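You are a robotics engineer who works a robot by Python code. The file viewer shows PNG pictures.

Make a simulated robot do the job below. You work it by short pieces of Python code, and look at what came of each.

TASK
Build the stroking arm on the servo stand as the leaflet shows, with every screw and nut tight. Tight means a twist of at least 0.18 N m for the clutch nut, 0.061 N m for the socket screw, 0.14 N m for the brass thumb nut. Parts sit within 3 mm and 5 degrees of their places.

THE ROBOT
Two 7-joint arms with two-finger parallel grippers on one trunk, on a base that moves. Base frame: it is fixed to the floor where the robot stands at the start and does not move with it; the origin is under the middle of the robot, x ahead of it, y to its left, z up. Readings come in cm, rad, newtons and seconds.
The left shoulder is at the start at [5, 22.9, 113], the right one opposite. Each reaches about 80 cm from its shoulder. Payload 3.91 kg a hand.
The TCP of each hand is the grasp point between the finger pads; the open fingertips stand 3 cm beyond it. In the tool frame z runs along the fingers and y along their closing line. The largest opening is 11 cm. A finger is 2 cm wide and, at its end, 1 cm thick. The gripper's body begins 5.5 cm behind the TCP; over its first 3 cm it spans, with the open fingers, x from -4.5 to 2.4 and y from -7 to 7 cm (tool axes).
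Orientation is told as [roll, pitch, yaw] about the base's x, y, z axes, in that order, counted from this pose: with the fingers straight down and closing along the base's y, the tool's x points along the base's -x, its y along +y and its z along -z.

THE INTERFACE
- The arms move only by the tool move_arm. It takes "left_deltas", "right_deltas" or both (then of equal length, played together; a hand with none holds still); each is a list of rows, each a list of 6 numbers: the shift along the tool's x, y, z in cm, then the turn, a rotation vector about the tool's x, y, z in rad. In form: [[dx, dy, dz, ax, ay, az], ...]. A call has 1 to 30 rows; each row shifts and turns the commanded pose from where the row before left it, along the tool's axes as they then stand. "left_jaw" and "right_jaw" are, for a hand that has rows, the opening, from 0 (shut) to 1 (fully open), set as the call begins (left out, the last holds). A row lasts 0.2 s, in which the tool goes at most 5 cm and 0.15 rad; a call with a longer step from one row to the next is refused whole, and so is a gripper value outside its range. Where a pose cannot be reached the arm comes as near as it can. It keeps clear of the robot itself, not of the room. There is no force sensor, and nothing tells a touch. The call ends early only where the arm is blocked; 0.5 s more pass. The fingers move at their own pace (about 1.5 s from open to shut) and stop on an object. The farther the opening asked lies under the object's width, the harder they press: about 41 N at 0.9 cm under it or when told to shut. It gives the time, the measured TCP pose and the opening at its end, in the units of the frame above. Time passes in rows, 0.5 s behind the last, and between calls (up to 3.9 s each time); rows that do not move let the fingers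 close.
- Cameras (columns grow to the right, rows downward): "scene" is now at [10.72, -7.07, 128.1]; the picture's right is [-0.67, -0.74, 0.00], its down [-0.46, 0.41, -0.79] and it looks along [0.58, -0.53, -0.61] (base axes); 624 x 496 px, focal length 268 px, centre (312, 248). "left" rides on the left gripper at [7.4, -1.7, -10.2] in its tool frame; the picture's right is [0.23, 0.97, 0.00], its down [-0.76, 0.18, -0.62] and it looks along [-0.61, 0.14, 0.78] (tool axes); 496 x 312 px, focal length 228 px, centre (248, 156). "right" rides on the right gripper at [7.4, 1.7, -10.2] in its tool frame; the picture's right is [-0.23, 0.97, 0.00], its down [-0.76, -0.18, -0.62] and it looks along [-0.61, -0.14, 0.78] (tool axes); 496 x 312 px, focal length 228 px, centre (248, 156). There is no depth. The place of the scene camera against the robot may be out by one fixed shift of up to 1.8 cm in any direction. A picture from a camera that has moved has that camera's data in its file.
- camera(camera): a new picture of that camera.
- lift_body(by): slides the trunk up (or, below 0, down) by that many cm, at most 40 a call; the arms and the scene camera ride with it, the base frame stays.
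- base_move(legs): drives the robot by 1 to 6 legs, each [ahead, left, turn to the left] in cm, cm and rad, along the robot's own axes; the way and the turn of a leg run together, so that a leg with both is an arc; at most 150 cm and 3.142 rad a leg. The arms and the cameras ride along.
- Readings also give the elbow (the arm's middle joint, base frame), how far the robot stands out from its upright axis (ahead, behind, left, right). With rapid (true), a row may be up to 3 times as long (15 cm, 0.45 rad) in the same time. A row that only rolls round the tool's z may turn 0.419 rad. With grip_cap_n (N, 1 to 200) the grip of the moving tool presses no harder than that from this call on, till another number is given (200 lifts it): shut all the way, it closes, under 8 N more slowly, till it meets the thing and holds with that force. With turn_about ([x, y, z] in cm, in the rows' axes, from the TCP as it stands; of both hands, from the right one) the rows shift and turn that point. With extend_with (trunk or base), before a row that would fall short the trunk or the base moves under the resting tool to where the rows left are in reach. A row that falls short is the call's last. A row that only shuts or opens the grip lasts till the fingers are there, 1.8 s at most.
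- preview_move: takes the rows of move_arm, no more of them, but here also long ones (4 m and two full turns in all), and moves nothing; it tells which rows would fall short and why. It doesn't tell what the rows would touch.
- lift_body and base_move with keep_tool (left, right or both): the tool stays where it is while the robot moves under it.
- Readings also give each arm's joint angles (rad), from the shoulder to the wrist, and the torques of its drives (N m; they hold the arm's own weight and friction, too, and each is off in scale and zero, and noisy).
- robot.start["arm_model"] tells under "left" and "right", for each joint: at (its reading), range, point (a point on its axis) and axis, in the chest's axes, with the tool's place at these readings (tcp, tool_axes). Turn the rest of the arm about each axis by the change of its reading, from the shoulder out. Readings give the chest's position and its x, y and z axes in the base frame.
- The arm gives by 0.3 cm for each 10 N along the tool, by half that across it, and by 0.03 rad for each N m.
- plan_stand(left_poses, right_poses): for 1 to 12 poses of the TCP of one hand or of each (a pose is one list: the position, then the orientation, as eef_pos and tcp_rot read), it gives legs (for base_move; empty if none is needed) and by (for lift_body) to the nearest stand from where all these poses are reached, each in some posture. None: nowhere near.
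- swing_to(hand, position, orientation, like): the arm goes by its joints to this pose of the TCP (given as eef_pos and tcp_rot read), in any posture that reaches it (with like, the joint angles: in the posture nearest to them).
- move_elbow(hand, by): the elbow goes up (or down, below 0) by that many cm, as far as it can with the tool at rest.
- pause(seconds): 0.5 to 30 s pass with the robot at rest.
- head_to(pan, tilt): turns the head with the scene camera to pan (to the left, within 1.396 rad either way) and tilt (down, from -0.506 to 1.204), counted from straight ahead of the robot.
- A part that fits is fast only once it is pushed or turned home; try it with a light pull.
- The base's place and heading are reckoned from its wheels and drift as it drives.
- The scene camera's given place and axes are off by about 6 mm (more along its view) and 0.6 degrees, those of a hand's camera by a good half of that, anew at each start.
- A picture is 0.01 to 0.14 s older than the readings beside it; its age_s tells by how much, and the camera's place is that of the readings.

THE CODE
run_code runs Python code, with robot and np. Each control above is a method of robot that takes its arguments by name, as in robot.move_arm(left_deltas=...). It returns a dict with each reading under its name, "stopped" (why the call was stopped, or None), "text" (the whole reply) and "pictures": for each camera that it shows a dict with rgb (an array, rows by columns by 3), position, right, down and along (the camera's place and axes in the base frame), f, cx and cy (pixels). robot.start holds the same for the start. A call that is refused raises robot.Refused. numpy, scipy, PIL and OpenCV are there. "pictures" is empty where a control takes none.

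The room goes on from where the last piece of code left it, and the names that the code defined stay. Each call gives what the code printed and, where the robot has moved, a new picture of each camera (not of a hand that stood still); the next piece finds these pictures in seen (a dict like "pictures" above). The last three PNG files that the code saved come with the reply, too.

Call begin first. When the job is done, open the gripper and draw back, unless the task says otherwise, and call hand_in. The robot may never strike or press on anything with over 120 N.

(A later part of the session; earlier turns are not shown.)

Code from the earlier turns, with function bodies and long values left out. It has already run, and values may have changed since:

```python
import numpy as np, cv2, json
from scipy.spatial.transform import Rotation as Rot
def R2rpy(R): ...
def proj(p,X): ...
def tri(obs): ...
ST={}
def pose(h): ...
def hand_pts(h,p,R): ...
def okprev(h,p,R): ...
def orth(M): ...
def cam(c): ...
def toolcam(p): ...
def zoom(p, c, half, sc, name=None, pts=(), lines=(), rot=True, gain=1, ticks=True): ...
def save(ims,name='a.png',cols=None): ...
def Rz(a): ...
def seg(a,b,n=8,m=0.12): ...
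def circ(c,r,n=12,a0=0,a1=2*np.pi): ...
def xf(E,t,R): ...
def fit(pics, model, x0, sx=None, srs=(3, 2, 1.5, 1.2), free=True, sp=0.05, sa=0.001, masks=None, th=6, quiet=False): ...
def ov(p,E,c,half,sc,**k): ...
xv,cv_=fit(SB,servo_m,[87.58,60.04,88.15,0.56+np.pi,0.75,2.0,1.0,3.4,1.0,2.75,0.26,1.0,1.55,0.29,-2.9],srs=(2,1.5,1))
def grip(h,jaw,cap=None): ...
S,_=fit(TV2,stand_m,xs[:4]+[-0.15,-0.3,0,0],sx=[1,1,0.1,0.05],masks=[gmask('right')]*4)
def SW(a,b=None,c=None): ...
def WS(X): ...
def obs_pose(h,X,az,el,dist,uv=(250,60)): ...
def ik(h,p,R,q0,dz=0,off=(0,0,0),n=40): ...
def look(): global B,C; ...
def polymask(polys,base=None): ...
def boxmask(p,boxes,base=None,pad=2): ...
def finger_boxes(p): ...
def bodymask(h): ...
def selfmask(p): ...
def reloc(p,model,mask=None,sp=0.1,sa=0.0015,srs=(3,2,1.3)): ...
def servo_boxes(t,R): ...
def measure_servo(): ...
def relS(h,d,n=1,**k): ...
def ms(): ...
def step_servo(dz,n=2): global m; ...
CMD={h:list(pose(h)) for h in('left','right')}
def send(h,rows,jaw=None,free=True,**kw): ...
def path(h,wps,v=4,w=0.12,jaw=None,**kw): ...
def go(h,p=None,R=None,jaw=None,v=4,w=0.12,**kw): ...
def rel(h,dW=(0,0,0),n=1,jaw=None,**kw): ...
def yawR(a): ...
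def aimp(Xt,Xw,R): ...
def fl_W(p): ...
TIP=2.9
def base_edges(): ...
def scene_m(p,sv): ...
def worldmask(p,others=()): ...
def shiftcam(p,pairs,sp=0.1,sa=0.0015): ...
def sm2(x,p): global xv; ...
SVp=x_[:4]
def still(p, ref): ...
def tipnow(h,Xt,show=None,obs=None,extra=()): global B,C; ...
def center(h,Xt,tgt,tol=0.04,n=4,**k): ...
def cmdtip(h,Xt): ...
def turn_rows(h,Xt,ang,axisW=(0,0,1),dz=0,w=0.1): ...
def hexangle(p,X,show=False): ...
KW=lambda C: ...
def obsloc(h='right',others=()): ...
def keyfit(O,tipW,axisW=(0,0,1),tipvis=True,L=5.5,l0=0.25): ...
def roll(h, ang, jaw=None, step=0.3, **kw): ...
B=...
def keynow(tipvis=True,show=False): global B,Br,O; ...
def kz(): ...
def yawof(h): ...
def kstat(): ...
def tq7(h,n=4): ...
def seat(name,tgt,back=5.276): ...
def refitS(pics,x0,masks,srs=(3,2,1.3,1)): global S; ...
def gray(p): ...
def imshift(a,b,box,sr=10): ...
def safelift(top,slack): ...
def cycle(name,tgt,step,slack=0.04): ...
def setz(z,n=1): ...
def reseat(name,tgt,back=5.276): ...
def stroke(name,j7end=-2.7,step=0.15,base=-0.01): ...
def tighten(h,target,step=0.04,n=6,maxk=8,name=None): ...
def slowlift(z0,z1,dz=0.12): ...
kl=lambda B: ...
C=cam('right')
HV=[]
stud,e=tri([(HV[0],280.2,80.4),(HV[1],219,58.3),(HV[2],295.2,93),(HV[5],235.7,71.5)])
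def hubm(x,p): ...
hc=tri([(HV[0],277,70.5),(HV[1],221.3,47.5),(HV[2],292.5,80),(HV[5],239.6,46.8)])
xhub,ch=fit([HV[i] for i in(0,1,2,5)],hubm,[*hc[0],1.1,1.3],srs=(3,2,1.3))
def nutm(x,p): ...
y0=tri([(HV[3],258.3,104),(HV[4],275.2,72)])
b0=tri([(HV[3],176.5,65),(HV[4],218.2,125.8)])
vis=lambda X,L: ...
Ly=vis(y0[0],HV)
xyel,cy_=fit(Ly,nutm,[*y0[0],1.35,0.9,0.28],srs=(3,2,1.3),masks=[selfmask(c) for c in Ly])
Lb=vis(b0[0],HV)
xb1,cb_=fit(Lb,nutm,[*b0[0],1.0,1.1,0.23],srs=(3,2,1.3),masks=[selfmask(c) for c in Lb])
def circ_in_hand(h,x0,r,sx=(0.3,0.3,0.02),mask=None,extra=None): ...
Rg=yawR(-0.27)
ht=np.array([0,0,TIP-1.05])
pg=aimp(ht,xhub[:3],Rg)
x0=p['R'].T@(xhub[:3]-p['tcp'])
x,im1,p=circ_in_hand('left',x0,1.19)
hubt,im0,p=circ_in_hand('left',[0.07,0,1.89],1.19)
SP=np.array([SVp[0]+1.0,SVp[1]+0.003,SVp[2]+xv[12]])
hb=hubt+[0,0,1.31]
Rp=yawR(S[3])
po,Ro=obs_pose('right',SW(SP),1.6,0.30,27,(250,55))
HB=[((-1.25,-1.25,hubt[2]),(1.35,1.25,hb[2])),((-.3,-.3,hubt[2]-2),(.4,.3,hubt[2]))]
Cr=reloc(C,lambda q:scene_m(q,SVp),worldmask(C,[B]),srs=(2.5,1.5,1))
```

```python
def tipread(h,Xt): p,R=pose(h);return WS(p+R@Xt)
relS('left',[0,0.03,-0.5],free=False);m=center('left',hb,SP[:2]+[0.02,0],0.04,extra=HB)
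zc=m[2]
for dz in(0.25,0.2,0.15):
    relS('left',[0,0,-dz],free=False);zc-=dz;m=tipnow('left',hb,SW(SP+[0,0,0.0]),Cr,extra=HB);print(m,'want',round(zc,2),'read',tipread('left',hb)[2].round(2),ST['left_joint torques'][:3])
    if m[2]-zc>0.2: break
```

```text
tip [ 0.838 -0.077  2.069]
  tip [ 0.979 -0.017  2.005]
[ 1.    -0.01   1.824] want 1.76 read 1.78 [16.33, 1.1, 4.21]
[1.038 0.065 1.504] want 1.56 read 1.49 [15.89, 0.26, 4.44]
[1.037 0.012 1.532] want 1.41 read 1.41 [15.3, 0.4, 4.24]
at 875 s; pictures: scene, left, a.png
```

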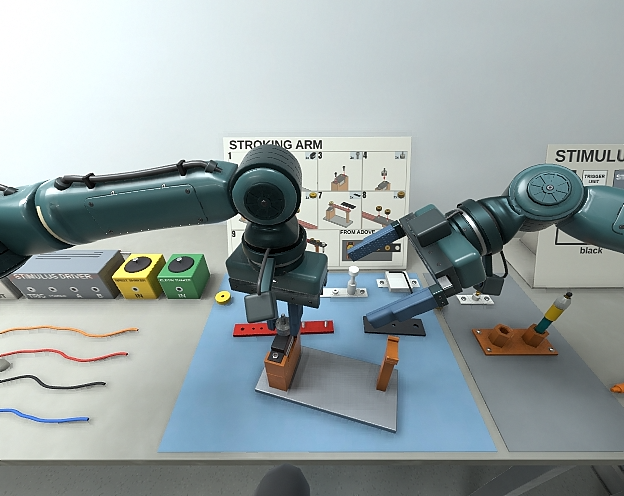

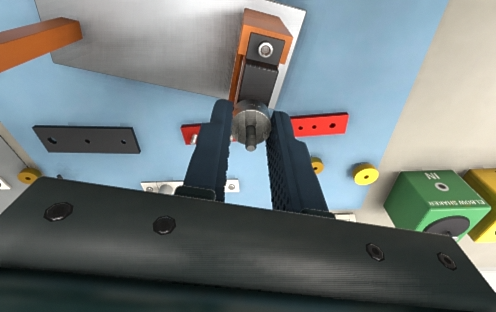

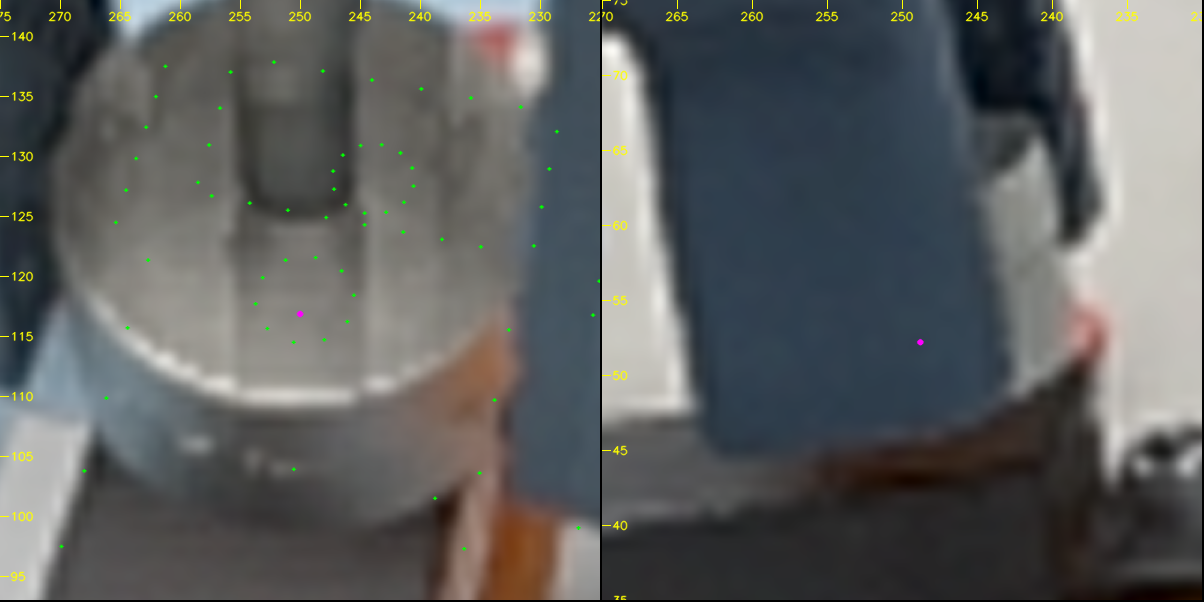

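```python
relS('left',[-0.03,-0.02,0],free=False);ims=[]
for i in range(7):
    relS('left',[0,0,-0.15],free=False);zc-=0.15;m=tipnow('left',hb,extra=HB);C=cam('right');ims.append(zoom(C,(250,50),(18,14),9,gain=1.4))
    print(m,'want',round(zc,2),'read',tipread('left',hb)[2].round(2),ST['left_joint torques'][:3])
    if m[2]-zc>0.65: break
x,im0,p=circ_in_hand('left',hubt,1.19);print(x-hubt)
save(ims,cols=4)
```

```text
[1.042 0.025 1.322] want 1.26 read 1.19 [16.16, 0.46, 4.2]
[0.943 0.035 1.169] want 1.11 read 1.0 [16.11, 0.4, 4.41]
[0.941 0.035 1.173] want 0.96 read 1.0 [15.13, 0.23, 3.77]
[0.955 0.035 1.196] want 0.81 read 1.02 [12.7, 0.04, 2.77]
[0.958 0.041 1.177] want 0.66 read 1.02 [11.74, 1.21, 1.64]
[0.953 0.035 1.2  ] want 0.51 read 1.02 [10.8, 0.23, 1.17]
[ 0.007 -0.012 -0.004]
at 878 s; pictures: scene, left, a.png
```

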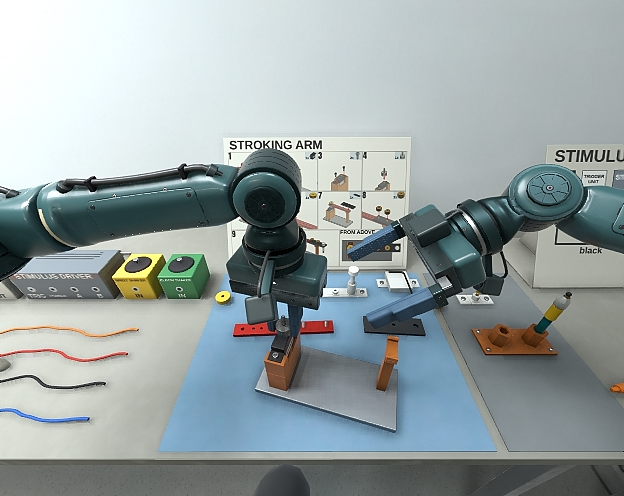

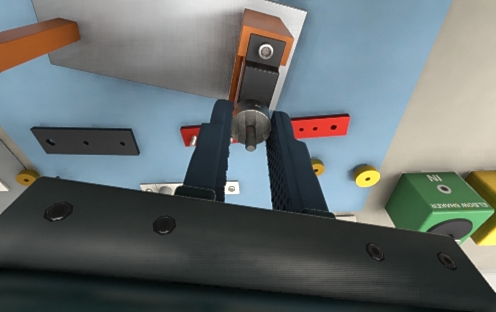

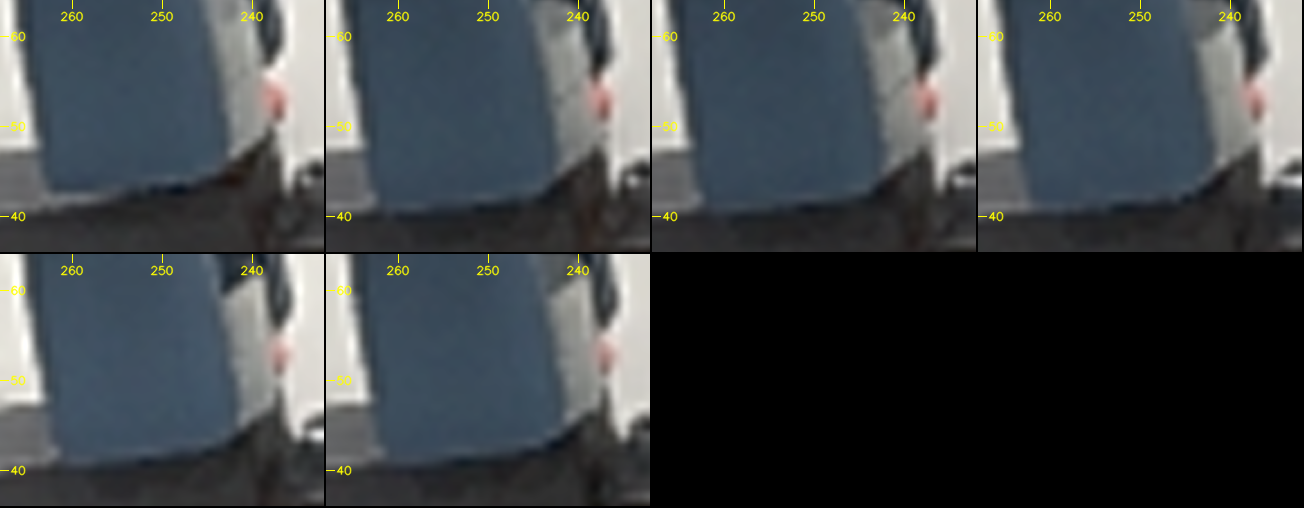

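```python
def hs(tag=''):
    m=tipnow('left',hb,extra=HB);print(tag,m,'want',round(zc,2),'read',tipread('left',hb)[2].round(2),ST['left_joint torques'])
for dz in(-0.15,-0.15):
    relS('left',[0,0,dz],free=False);zc+=dz;hs()
x,im0,p=circ_in_hand('left',hubt,1.19);print(x-hubt)
ref=cam('right');ims=[zoom(ref,(250,45),(30,25),7,gain=1.4)]
for dz in(0.5,0.35,0.12,0.12,0.1):
    relS('left',[0,0,dz],free=False);zc+=dz;hs('pull');C=cam('right');print(imshift(ref,C,(225,5,285,35)))
ims.append(zoom(C,(250,45),(30,25),7,gain=1.4));save(ims)
```

```text
[0.975 0.028 1.117] want 0.36 read 1.01 [8.71, 1.06, 0.03, 1.24, 0.01, -0.07, -0.04]
 [0.961 0.03  1.181] want 0.21 read 1.01 [7.91, -0.44, -0.3, 0.69, 0.04, 0.59, 0.04]
[ 0.004 -0.01  -0.004]
pull [0.971 0.032 1.141] want 0.71 read 1.01 [13.96, 0.46, 2.78, 1.24, 0.37, 0.09, 0.01]
[0.351 0.075]
pull [0.983 0.045 1.229] want 1.06 read 1.13 [14.96, 0.56, 3.5, 1.98, 0.99, -0.07, 0.02]
[ 0.902 -0.032]
pull [0.986 0.041 1.229] want 1.18 read 1.13 [17.57, 0.19, 4.82, 1.43, 1.14, -0.41, 0.04]
[ 0.867 -0.056]
pull [0.982 0.028 1.268] want 1.3 read 1.13 [17.56, 1.46, 5.21, 2.51, 1.15, -0.97, -0.01]
[ 0.911 -0.045]
pull [0.983 0.026 1.282] want 1.4 read 1.13 [19.43, 0.04, 5.41, 1.49, 1.23, -0.48, 0.1]
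[0.979 0.002]
at 881 s; pictures: scene, a.png
```

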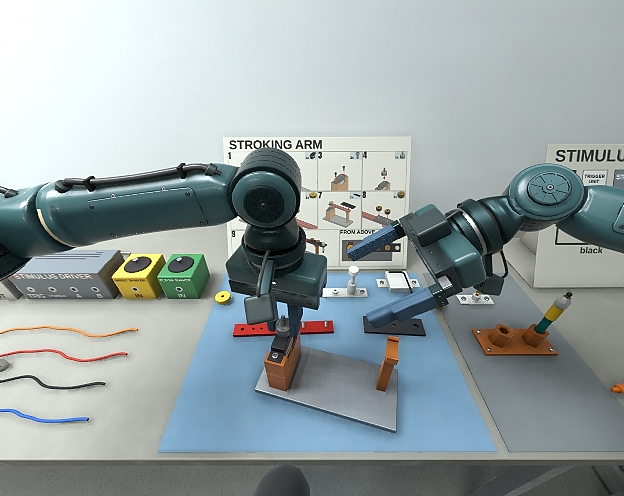

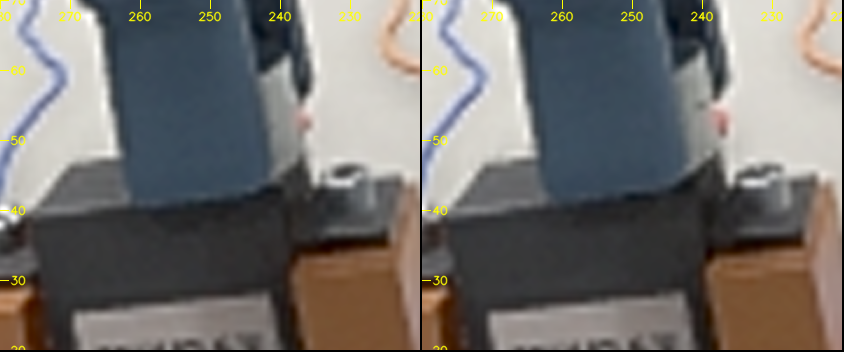

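```python
relS('left',[0,0,-0.95],n=3,free=False);zc-=0.95;hs('press')
relS('left',[0,0,0.6],n=2,free=False);zc+=0.6;hs()
grip('left',0.4);relS('left',[0,0,4.5],n=4,free=False);look()
def hub_edges(p,z,a=None):
    c=SW(SP[0],SP[1],z) if a is None else SW(a[0],a[1],z);d=c-p['position'];az=np.arctan2(-d[1],-d[0])
    return np.vstack([circ(c,1.19,24),circ(c+[0,0,-1.31],1.19,10,az-1.1,az+1.25)])
hubbox=lambda:[(SW(SP[0],SP[1],0),Rz(S[3]),(-1.2,-1.2,1.0),(1.2,1.2,2.45))]
Cr=reloc(C,lambda q:scene_m(q,SVp),boxmask(C,hubbox(),worldmask(C,[B])),srs=(2.5,1.5,1));Br=reloc(B,lambda q:scene_m(q,SVp),boxmask(B,hubbox(),worldmask(B)),srs=(2.5,1.5,1))
xhb,_=fit([Cr,Br],lambda x,p:hub_edges(p,x[2],x),[SP[0],SP[1],2.4],free=False,srs=(2,1.3,1))
save([ov(c,np.vstack([scene_m(c,SVp),hub_edges(c,xhb[2],xhb)]),proj(c,SW(0.5,0,2)).round(),(45,40),8,gain=1.3) for c in(Br,Cr)])
```

```text
press [0.973 0.034 1.27 ] want 0.45 read 1.13 [7.86, -0.6, 0.21, 2.24, 0.59, 0.51, 0.07]
 [0.975 0.042 1.262] want 1.05 read 1.13 [14.77, 1.09, 3.34, 2.19, 1.02, -0.66, 0.0]
fit [0.978 0.043 2.525] sd [0.01  0.011 0.013] n 60 med 0.34
at 885 s; pictures: scene, left, a.png
```

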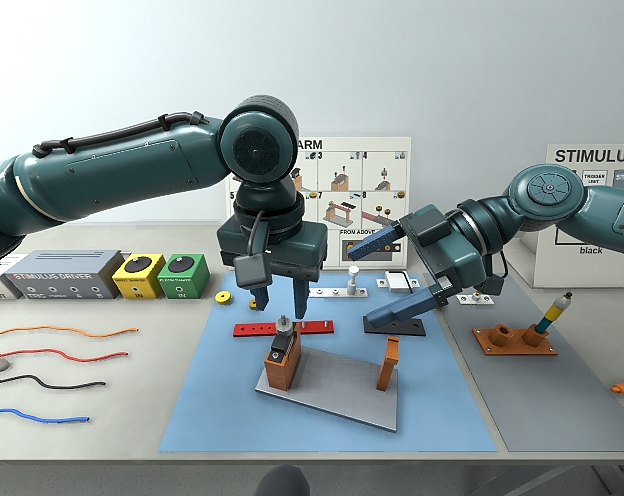

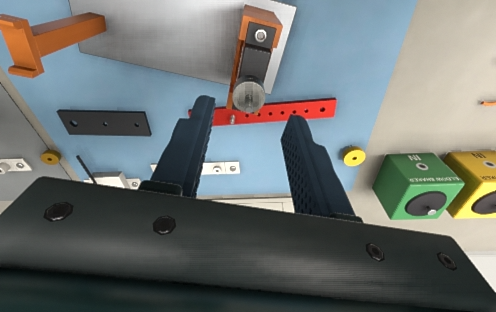

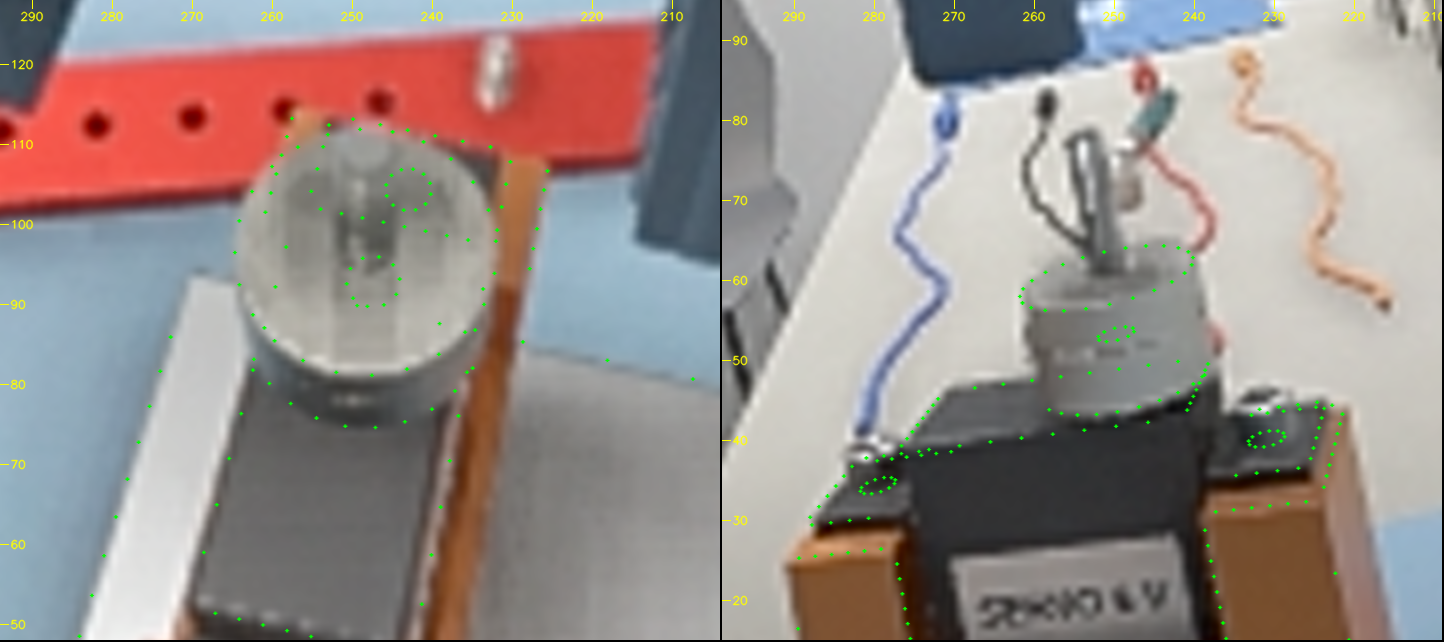

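```python
path('left',[(CMD['left'][0]+[0,0,5],None),([56,28,106],yawR(-1.0))],v=3)
go('right',[55,-12,108],[0,-0.3,1.0],v=3)
RV=[]
for p,r_ in (([54,2,104],[0,0,1.0]),([54,4,104],[0,0,-0.2]),([52,-11,103],[0,0,-0.3]),([52,-8,103],[0,-0.2,-1.1]),([52,-14,103],[0,-0.3,1.4]),([61,-15,101],[0,0,0]),([62,-1,102],[0,0,0]),([62,8,102],[0,0,0.2]),([63,0,102],[0,0,1.4]),([65,-16,99],[0,0,1.4]),([66,-24,97],[0,0,0.2])):
    ok,t=okprev('right',p,r_)
    if not ok: print('skip',p,t[:150]);continue
    go('right',p,r_,v=3);RV.append(cam('right'))
save([zoom(c,(250,90),(125,88),2) for c in RV],cols=3)
```

```text
at 914 s; pictures: scene, right, left, a.png
```

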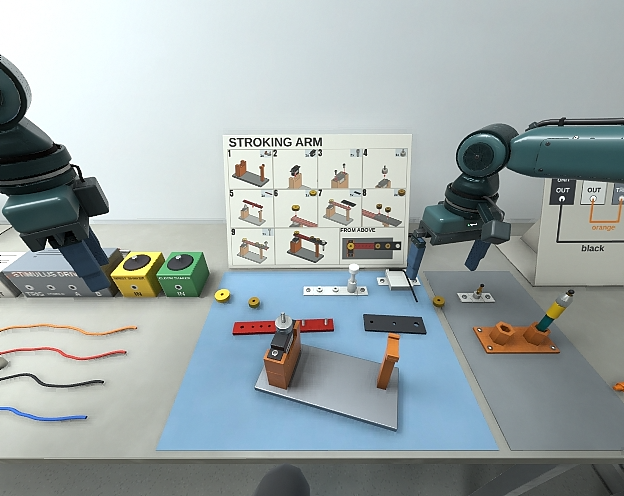

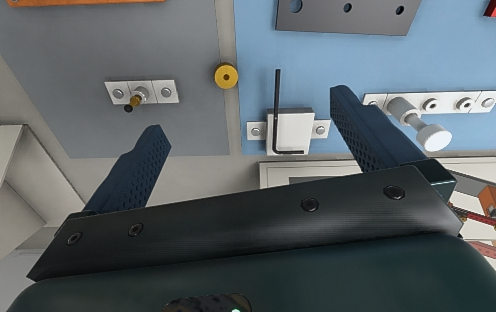

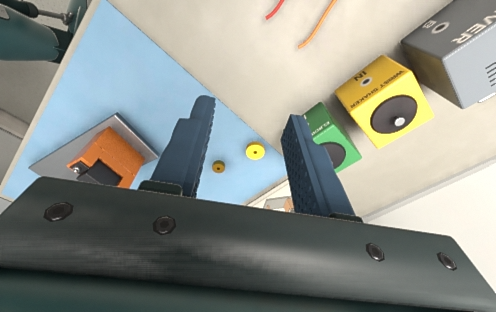

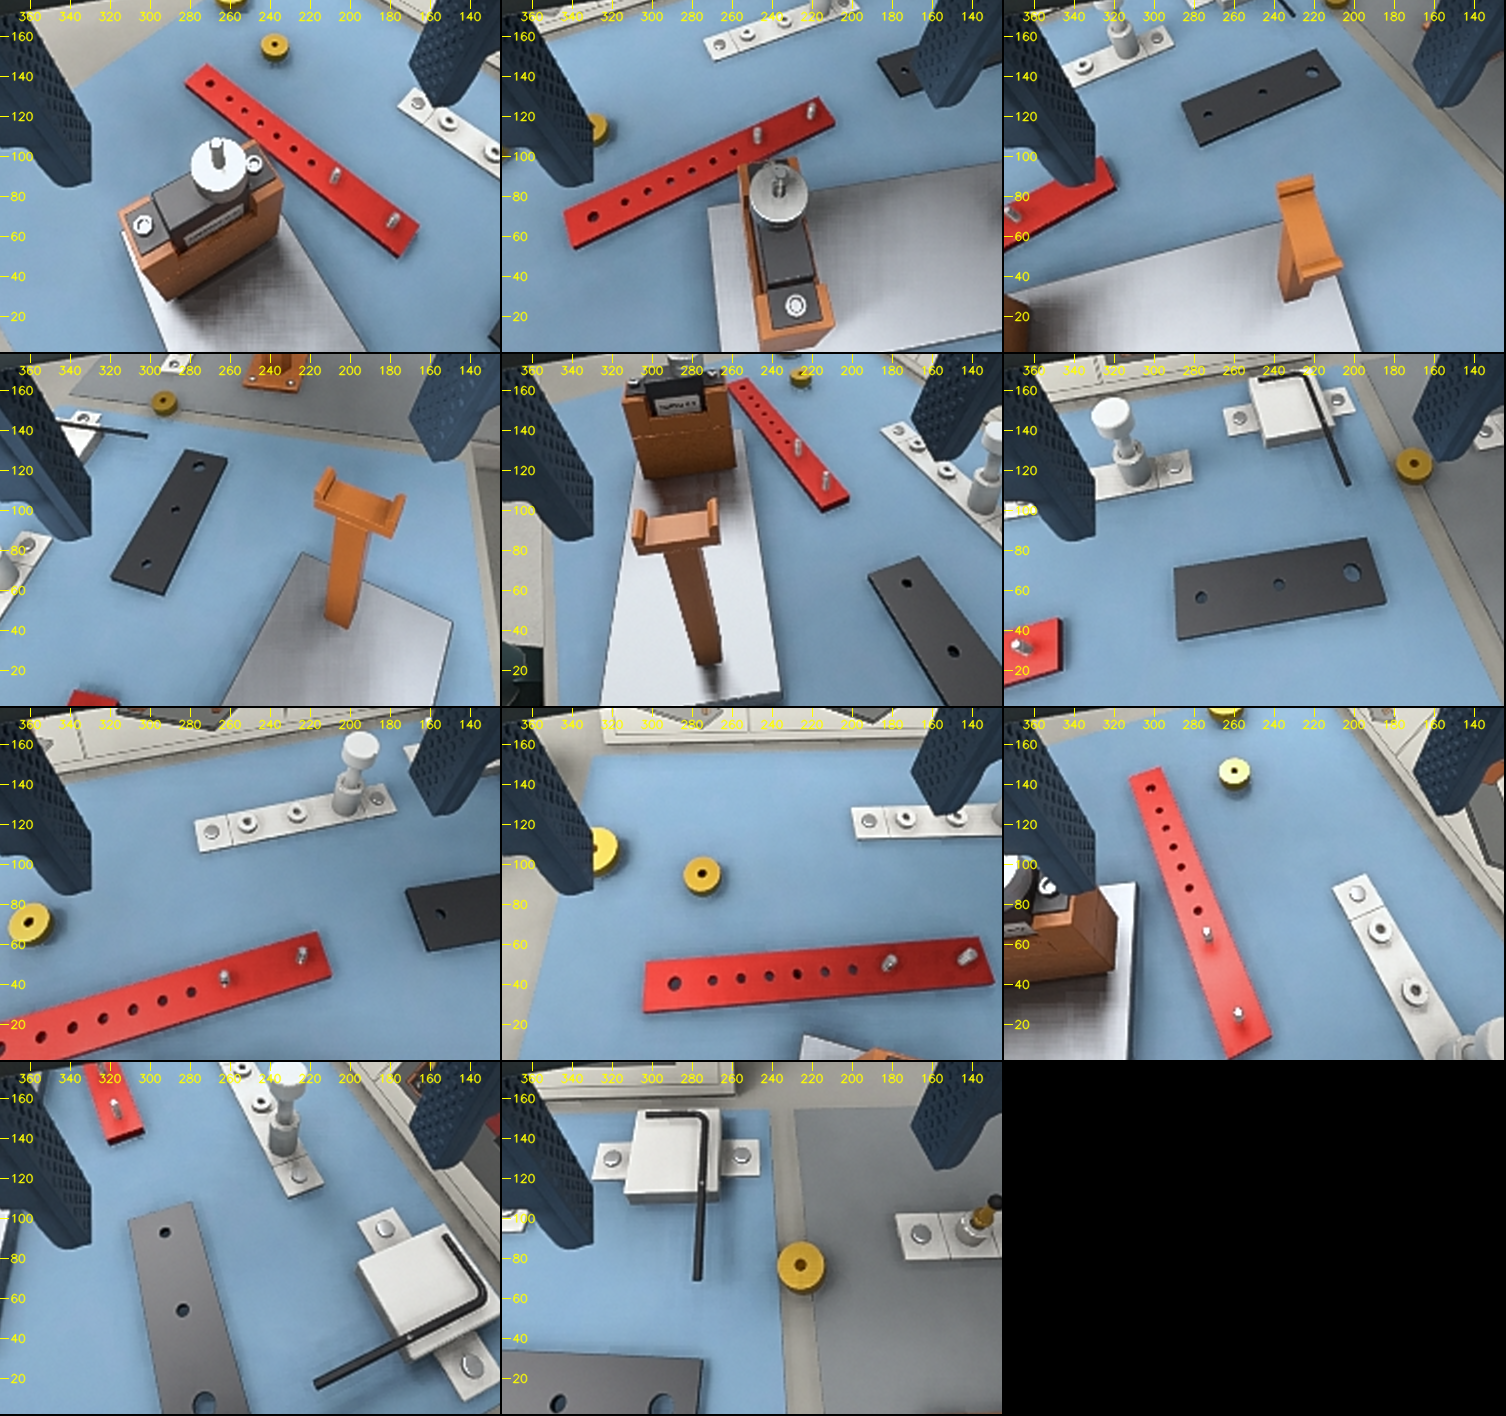

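```python
def tv(i,x,y):
    x-=502*(i%3);y-=354*(i//3);return (RV[i],250-(x-250)/2,90-(y-176)/2)
P={}
for k,L in dict(big=[(0,210,83),(1,593,216),(7,674,983),(8,1150,788)],h6=[(0,311,162),(1,733,152),(6,191,992),(7,852,969),(8,1198,910)],
 st1=[(0,334,171),(1,758,130),(6,224,975),(7,892,959),(8,1206,931)],st2=[(0,392,216),(1,812,107),(6,305,951),(7,972,954),(8,1238,1011)],
 eFar=[(0,419,227),(1,820,97),(6,317,932),(7,978,937)],eNear=[(1,835,122),(6,331,976),(7,994,983)],
 b1=[(2,1208,114),(3,146,563),(4,906,583),(5,1201,597),(9,165,1232)],b2=[(2,1262,91),(3,175,509),(4,953,651),(5,1279,584),(9,182,1309)],b3=[(2,1312,72),(3,199,465),(5,1352,572),(9,204,1404)],
 bc=[(2,1182,102),(3,111,577),(4,919,557),(5,1174,568),(9,191,1203)],bd=[(2,1317,50),(3,186,451),(5,1367,539)],
 nut2=[(5,1414,463),(10,800,1264),(3,163,400)],brush=[(5,1110,412),(6,360,745)],stud=[(0,216,146),(1,780,172)]).items():
    P[k],e=tri([tv(*a) for a in L]);print(k,P[k].round(2),np.abs(e).max())
print(WS(P['stud']))
```

```text
big [59.86 12.5  86.2 ] 0.7
h6 [60.28  3.08 86.05] 0.5
st1 [60.3   1.26 87.58] 1.1
st2 [60.47 -2.92 87.49] 1.7
eFar [61.72 -4.33 85.91] 0.8
eNear [59.37 -4.29 86.07] 0.5
b1 [ 61.17 -11.63  85.79] 0.7
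b2 [ 60.87 -15.81  85.84] 0.9
b3 [ 60.55 -19.87  85.86] 0.3
bc [ 63.04 -10.42  85.64] 0.9
bd [ 62.35 -21.6   85.26] 0.3
nut2 [ 65.91 -25.88  86.43] 0.4
brush [69.5  -8.75 92.19] 0.6
stud [53.26  3.6  98.13] 1.0
[ 1.171 -0.048  4.367]
at 914 s; pictures: none, as the robot has not moved
```

```python
def red_local(d):
    l0,l1,w,rb,h0,dh,rs=d
    E=[seg([l0,w,0],[l1,w,0],24,0.03),seg([l0,-w,0],[l1,-w,0],24,0.03),seg([l0,-w,0],[l0,w,0],6),seg([l1,-w,0],[l1,w,0],6),circ([0,0,0],rb,12)]
    E+=[circ([h0+dh*i,0,0],rs,8) for i in range(6)];return np.vstack(E)
def standbox(): return [(S[:3],Rz(S[3]),(-3.6,-1.45,-7.3),(3.6,1.45,1.0)),(S[:3],Rz(S[3]),(-0.3,-1.3,1),(2.3,1.3,2.6)),(S[:3],Rz(S[3]),(0.7,-0.3,2),(1.3,0.3,4.5)),(S[:3],Rz(S[3]),(0.3,-15.7,-7.3),(1.7,-14.3,2.5)),(S[:3],Rz(S[3]),(-0.7,-15.7,2),(2.7,-14.3,3.5))]
Lr=[RV[i] for i in(0,1,4,6,7,8)]
xr,cr_=fit(Lr,lambda x,p:xf(red_local(x[4:]),x[:3],Rz(x[3])),[59.86,12.5,86.05,-np.pi/2+0.042,-1.5,16.8,1.17,0.3,1.95,1.5,0.22],masks=[boxmask(c,standbox(),selfmask(c)) for c in Lr],srs=(2.5,1.5,1))
def blk_local(d):
    l0,l1,w,r1,h2,h3,r3=d
    return np.vstack([seg([l0,w,0],[l1,w,0],20,0.03),seg([l0,-w,0],[l1,-w,0],20,0.03),seg([l0,-w,0],[l0,w,0],8),seg([l1,-w,0],[l1,w,0],8),circ([0,0,0],r1,10),circ([h2,0,0],r1,10),circ([h3,0,0],r3,12)])
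Lk=[RV[i] for i in(2,3,4,5,9)]
xk,ck_=fit(Lk,lambda x,p:xf(blk_local(x[4:]),x[:3],Rz(x[3])),[61.17,-11.63,85.8,-np.pi/2-0.075,-1.4,9.6,1.75,0.28,4.19,8.25,0.47],masks=[boxmask(c,standbox(),selfmask(c)) for c in Lk],srs=(2.5,1.5,1))
Ln=vis(P['nut2'],RV);xb2,cn_=fit(Ln,nutm,[*P['nut2'],1.05,0.95,0.245],srs=(2,1.3,1),masks=[selfmask(c) for c in Ln])
ims=[ov(c,xf(red_local(xr[4:]),xr[:3],Rz(xr[3])),proj(c,[60.2,4,86]).round(),(100,55),3.6) for c in (cr_[0],cr_[4])]
ims+=[ov(c,xf(blk_local(xk[4:]),xk[:3],Rz(xk[3])),proj(c,[60.9,-15.8,86]).round(),(60,33),6) for c in (ck_[0],ck_[3])]
ims+=[zoom(c,proj(c,SW(1,-15,2.8)).round(),(36,20),10) for c in RV[3:5]]
save(ims,cols=2)
```

```text
fit [59.911 12.57  85.964 -1.531 -1.563 16.917  1.191  0.319  1.999  1.505  0.224] sd [0.028 0.039 0.06  0.001 0.015 0.038 0.005 0.007 0.014 0.004 0.004] n 666 med 0.14
fit [ 61.136 -11.587  85.646  -1.642  -1.43    9.76    1.882   0.311   4.233   8.279   0.416] sd [0.032 0.029 0.064 0.001 0.017 0.031 0.006 0.007 0.02  0.029 0.011] n 372 med 0.2
fit [ 65.834 -25.854  86.526   1.085   0.899   0.264] sd [0.046 0.054 0.084 0.009 0.03  0.009] n 165 med 0.27
at 914 s; pictures: a.png
```

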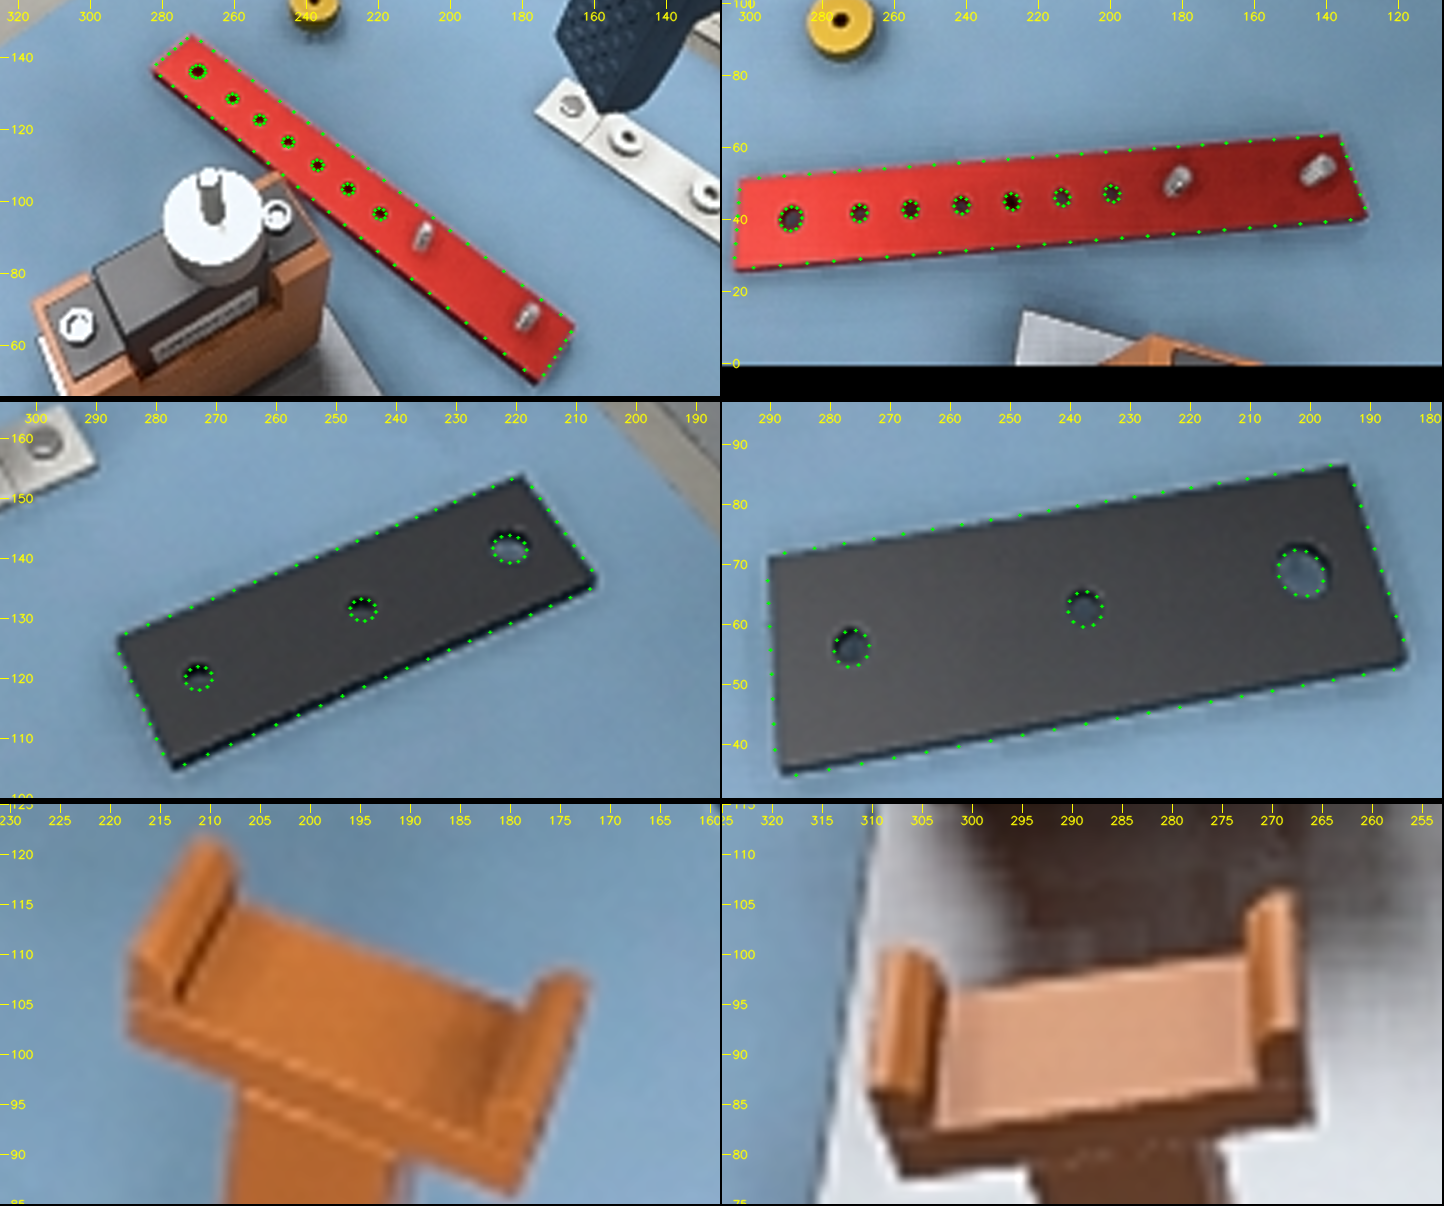

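```python
for a,b in(((213,105),(272.3,100.3)),((207,115.5),(271.7,87.3)),((178,104.5),(303.5,82.7)),((210.5,121.5),(269,92))):
    X,e=tri([(RV[3],*a),(RV[4],*b)]);print(WS(X),np.abs(e).max())
def saddle(p,d):
    a,b,z,w,l=d
    return xf(np.vstack([seg([a-w,b+l,z],[a+w,b+l,z],8),seg([a-w,b-l,z],[a+w,b-l,z],8)]),S[:3],Rz(S[3]))
def full(x,p):
    global S
    old=S;S=np.array([x[0],x[1],old[2],x[2]]);sv=[x[3],x[4],SVp[2],x[5]]
    E=np.vstack([scene_m(p,sv),circ(SW(x[6],x[7],x[8]),1.19,24)]);S=old;return E
Ls=[RV[0],RV[1],RV[4],Br,Cr]
x_,cs_=fit(Ls,full,[S[0],S[1],S[3],SVp[0],SVp[1],0,*xhb],sx=[.3,.3,.02,.1,.1,.02,.2,.2,.2],masks=[worldmask(c) for c in Ls],srs=(2,1.3,1))
save([ov(c,full(x_,c),proj(c,SW(0,0,1)).round(),(50,50),6.5,gain=1.3) for c in cs_[:2]])
```

```text
[  2.343 -14.477   2.547] 0.0
[  2.338 -15.772   2.489] 0.1
[ -0.16  -15.773   2.479] 0.2
[  2.66  -15.806   3.044] 0.4
fit [52.157  3.907 -0.268  0.013  0.033 -0.003  1.046  0.04   2.577] sd [0.024 0.026 0.001 0.009 0.006 0.002 0.013 0.01  0.014] n 685 med 0.26
at 914 s; pictures: a.png
```

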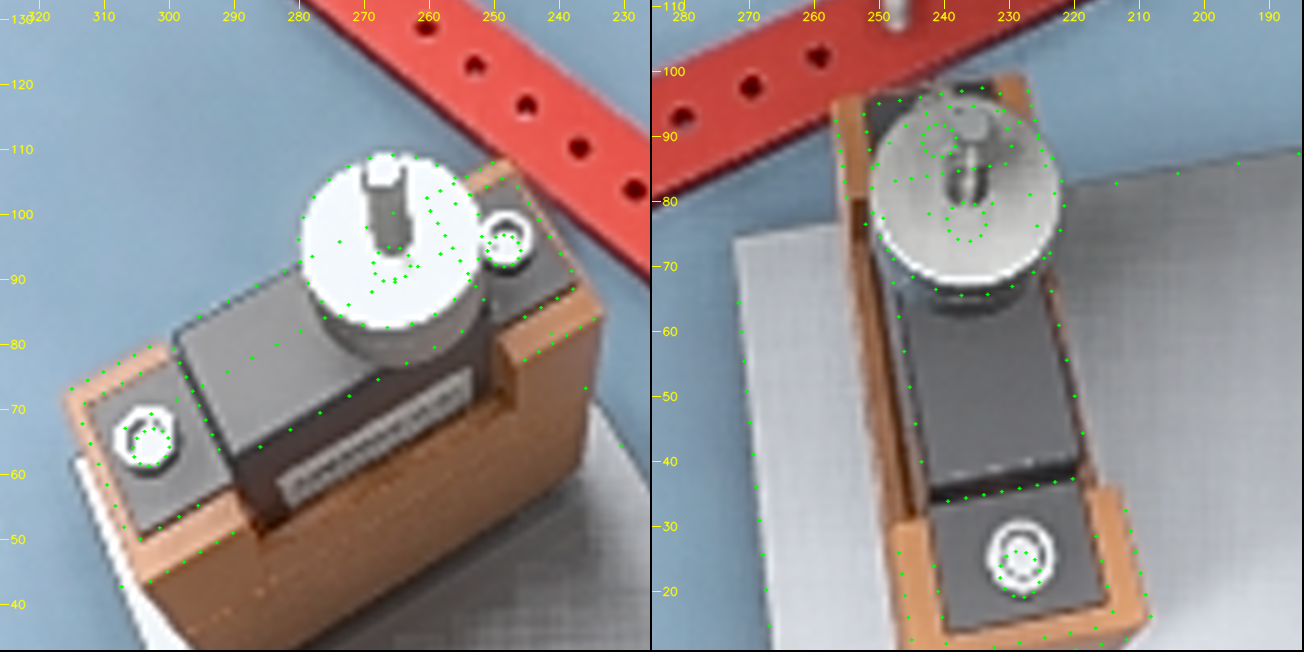

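```python
S=np.array([x_[0],x_[1],S[2],x_[2]]);SVp=np.array([x_[3],x_[4],SVp[2],x_[5]]);HUB=np.array([1.02,0.04,2.54])
go('right',[58,-24,108],yawR(1.0),v=3)
Rg=yawR(xr[3]);rg=xr[:3]+Rz(xr[3])@[3.4,0,0];rg[2]=86.0;pg=aimp([0,0,TIP-0.53],rg,Rg);print(pg,hand_pts('left',pg,Rg).round(1))
path('left',[([60,18,104],Rg),(pg+[0,0,10],Rg),(pg+[0,0,5],Rg)],jaw=0.31,v=3)
def part_in_hand(h,local,t0,R0_,sx=(0.3,0.3,0.02,0.03),tilt=False,extra_mask=None,srs=(3,2,1.2),c=None,half=(70,60),sc=5):
    p=cam(h);t=toolcam(p);t['gap']=p['gap'];m=boxmask(t,finger_boxes(t),bodymask(h),pad=2)
    if extra_mask is not None: m&=extra_mask(p)
    RR=lambda x:Rot.from_rotvec([x[4] if tilt else 0,x[5] if tilt else 0,x[3]]).as_matrix()@R0_
    f=lambda x,q:xf(local,x[:3],RR(x))
    x,_=fit([t],f,np.r_[t0,0,0,0] if tilt else np.r_[t0,0],sx=list(sx)+[0.01,0.02]*tilt,free=False,masks=[m],srs=srs,quiet=True)
    return x[:3],RR(x),ov(t,f(x,0),(248,95) if c is None else c,half,sc,gain=1.2),p
RED=red_local(xr[4:])
def red_in_hand():
    p,R=pose('left');return part_in_hand('left',RED,R.T@(np.r_[xr[:2],86.0]-p),R.T@Rz(xr[3]),extra_mask=lambda p:boxmask(p,standbox()))
t_,R_,im0,p=red_in_hand();print(t_,t_+R_@[3.4,0,0],R_[:,0])
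A=cam('scene');save([im0,zoom(A,(270,290),(70,60),5)])
```

```text
[60.047  9.173 88.37 ] [[67.  10.5 85.4]
 [67.1  8.5 85.4]
 [53.   9.9 85.4]
 [53.1  7.9 85.4]
 [67.2  5.  93.9]
 [53.2  4.4 93.9]
 [66.9 11.8 93.9]
 [53.  11.3 93.9]
 [57.4 19.1 97.4]]
[3.467 0.022 7.362] [0.067 0.013 7.352] [-1.    -0.002 -0.003]
at 918 s; pictures: scene, right, left, a.png
```

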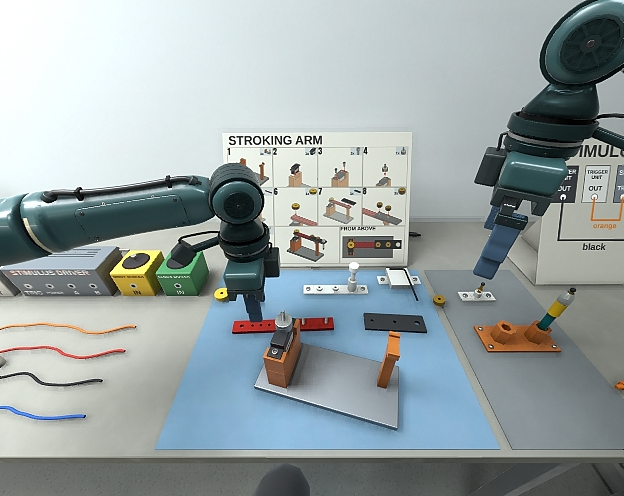

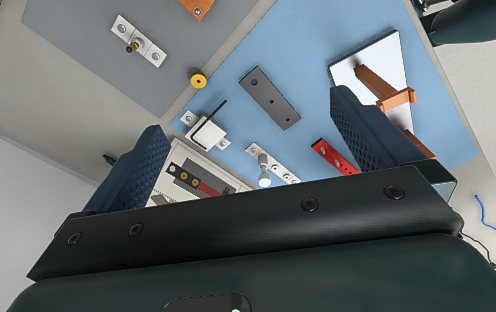

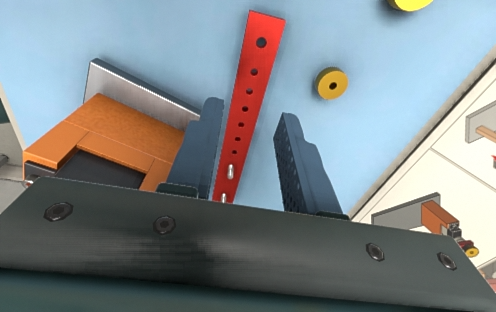

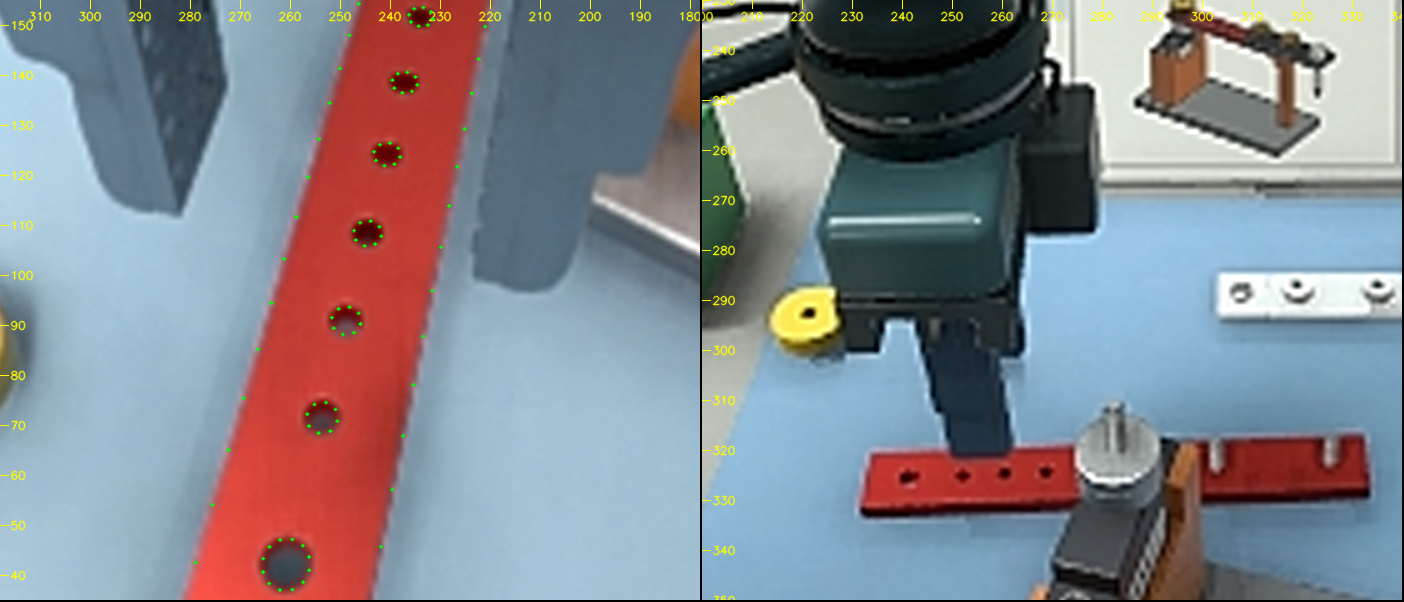

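```python
send('left',[[0,0,0.99,0,0,0]]*5,free=False);t_,R_,im0,p=red_in_hand();print(t_,ST['left_joint torques'],pose('left')[0])
print(grip('left',0,200));send('left',[[0]*6]*2,free=False);print(ST['left_finger_gap'])
rel('left',[0,0,1.0],n=3,free=False)
rt,rR,im1,p=part_in_hand('left',RED,t_,R_,sx=(0.3,0.3,0.04,0.03),tilt=True);print(rt,rR[:,0],rR[:,2])
save([im0,im1])
```

```text
[ 3.506 -0.005  2.238] [18.54, 1.46, 4.85, 2.27, 0.07, -0.1, 0.06] [59.952  8.987 88.19 ]
2.35
2.35
[3.509 0.017 2.229] [-1.    -0.002  0.002] [-0.002  0.006 -1.   ]
at 922 s; pictures: scene, left, a.png
```

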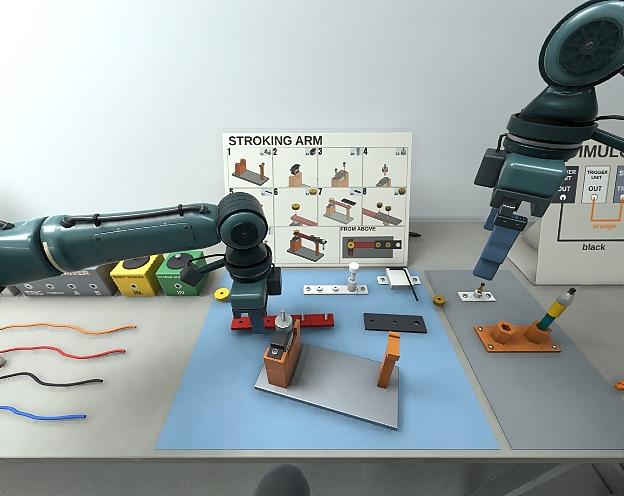

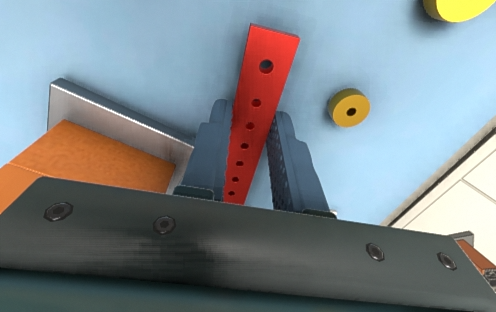

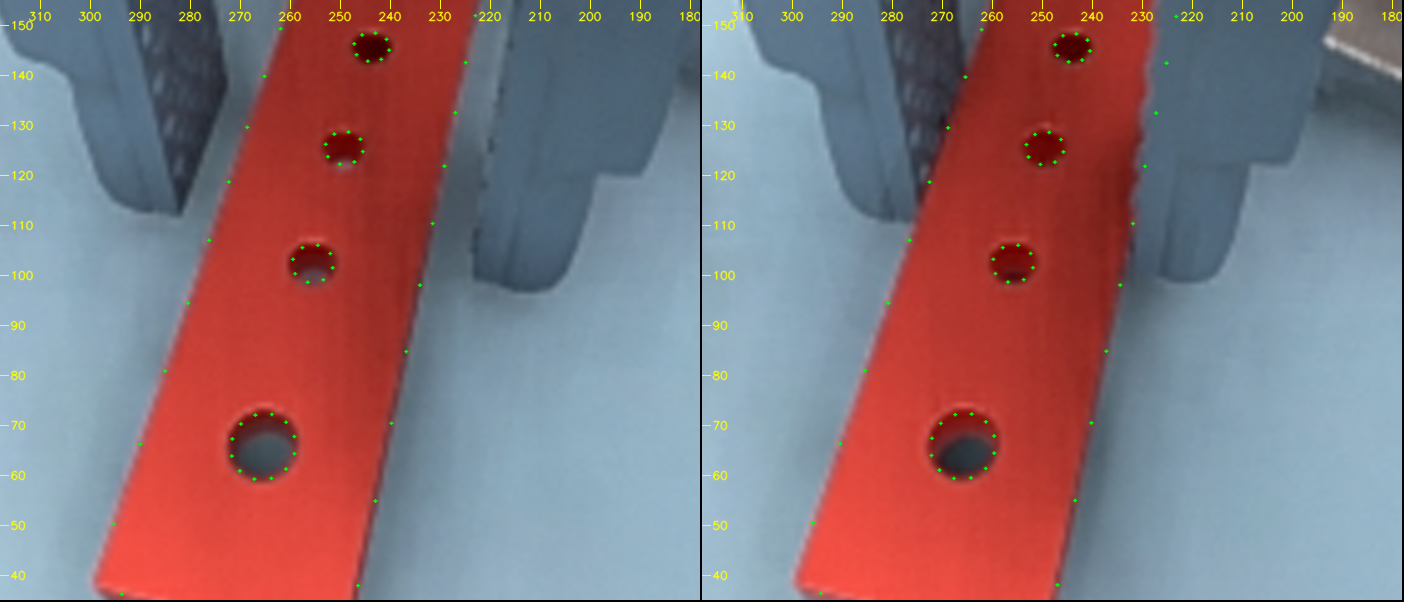

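```python
rh=rt+[0,0,0.68]
Rp=Rz(S[3]-np.pi/2+0.003)@orth(rR).T;print(R2rpy(Rp))
path('left',[(CMD['left'][0]+[1.0,1,6],None),(CMD['left'][0]+[1.0,1,15],None),(aimp(rh,SW(HUB+[0,0,4.5]),Rp),Rp),(aimp(rh,SW(HUB+[0,0,2.6]),Rp),Rp)],v=2.5)
for az in(1.35,1.5,1.7):
    po,Ro=obs_pose('right',SW(1.05,-13,3.3),az,0.55,23,(250,60));print(az,po,hand_pts('right',po,Ro).min(0),hand_pts('right',po,Ro).max(0),ik('right',po,Ro,ST['right_joint angles'])[1:],okprev('right',po,Ro)[0])
def scene2(p):
    return np.vstack([scene_m(p,SVp),circ(SW(HUB),1.19,24)])
def postm(p):
    return xf(np.vstack([seg([-0.16,-14.48,2.52],[2.34,-14.48,2.52],8),seg([-0.16,-15.77,2.52],[2.34,-15.77,2.52],8)]),S[:3],Rz(S[3]))
def redbox(p): return [(p['tcp']+p['R']@rt,p['R']@rR,(-1.6,-1.2,-0.7),(16.95,1.2,0.0))]
def rednow():
    global B,Br
    B=cam('left');Br=reloc(B,scene2,boxmask(B,redbox(B),worldmask(B)),sp=0.08,srs=(2.5,1.5,1))
    R_=Br['R']@rR;h=Br['tcp']+Br['R']@rh
    return WS(h),WS(h+R_@[15.1,0,0])
print(rednow());save([ov(Br,scene2(Br),(250,70),(110,70),5,gain=1.2,pts=[SW(HUB+[0,0,1.93])])])
```

```text
[ 0.006 -0.002 -1.834]
1.35 [ 49.384 -16.088 106.392] [ 41.605 -29.01  103.512] [ 56.733 -12.247 113.484] (np.float64(2.001349771655101e-14), np.float64(0.18275279613532547)) True
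1.5 [ 50.461 -16.058 106.392] [ 43.417 -29.491 103.512] [ 57.483 -13.228 113.484] (np.float64(3.6696796448077305e-14), np.float64(0.2895032319628825)) True
1.7 [ 51.867 -15.769 106.392] [ 44.467 -29.413 103.512] [ 59.788 -11.711 113.484] (np.float64(4.138587447708209e-14), np.float64(0.4323795867075879)) True
(array([0.952, 0.176, 5.179]), array([  1.055, -14.924,   5.147]))
at 925 s; pictures: scene, left, a.png
```

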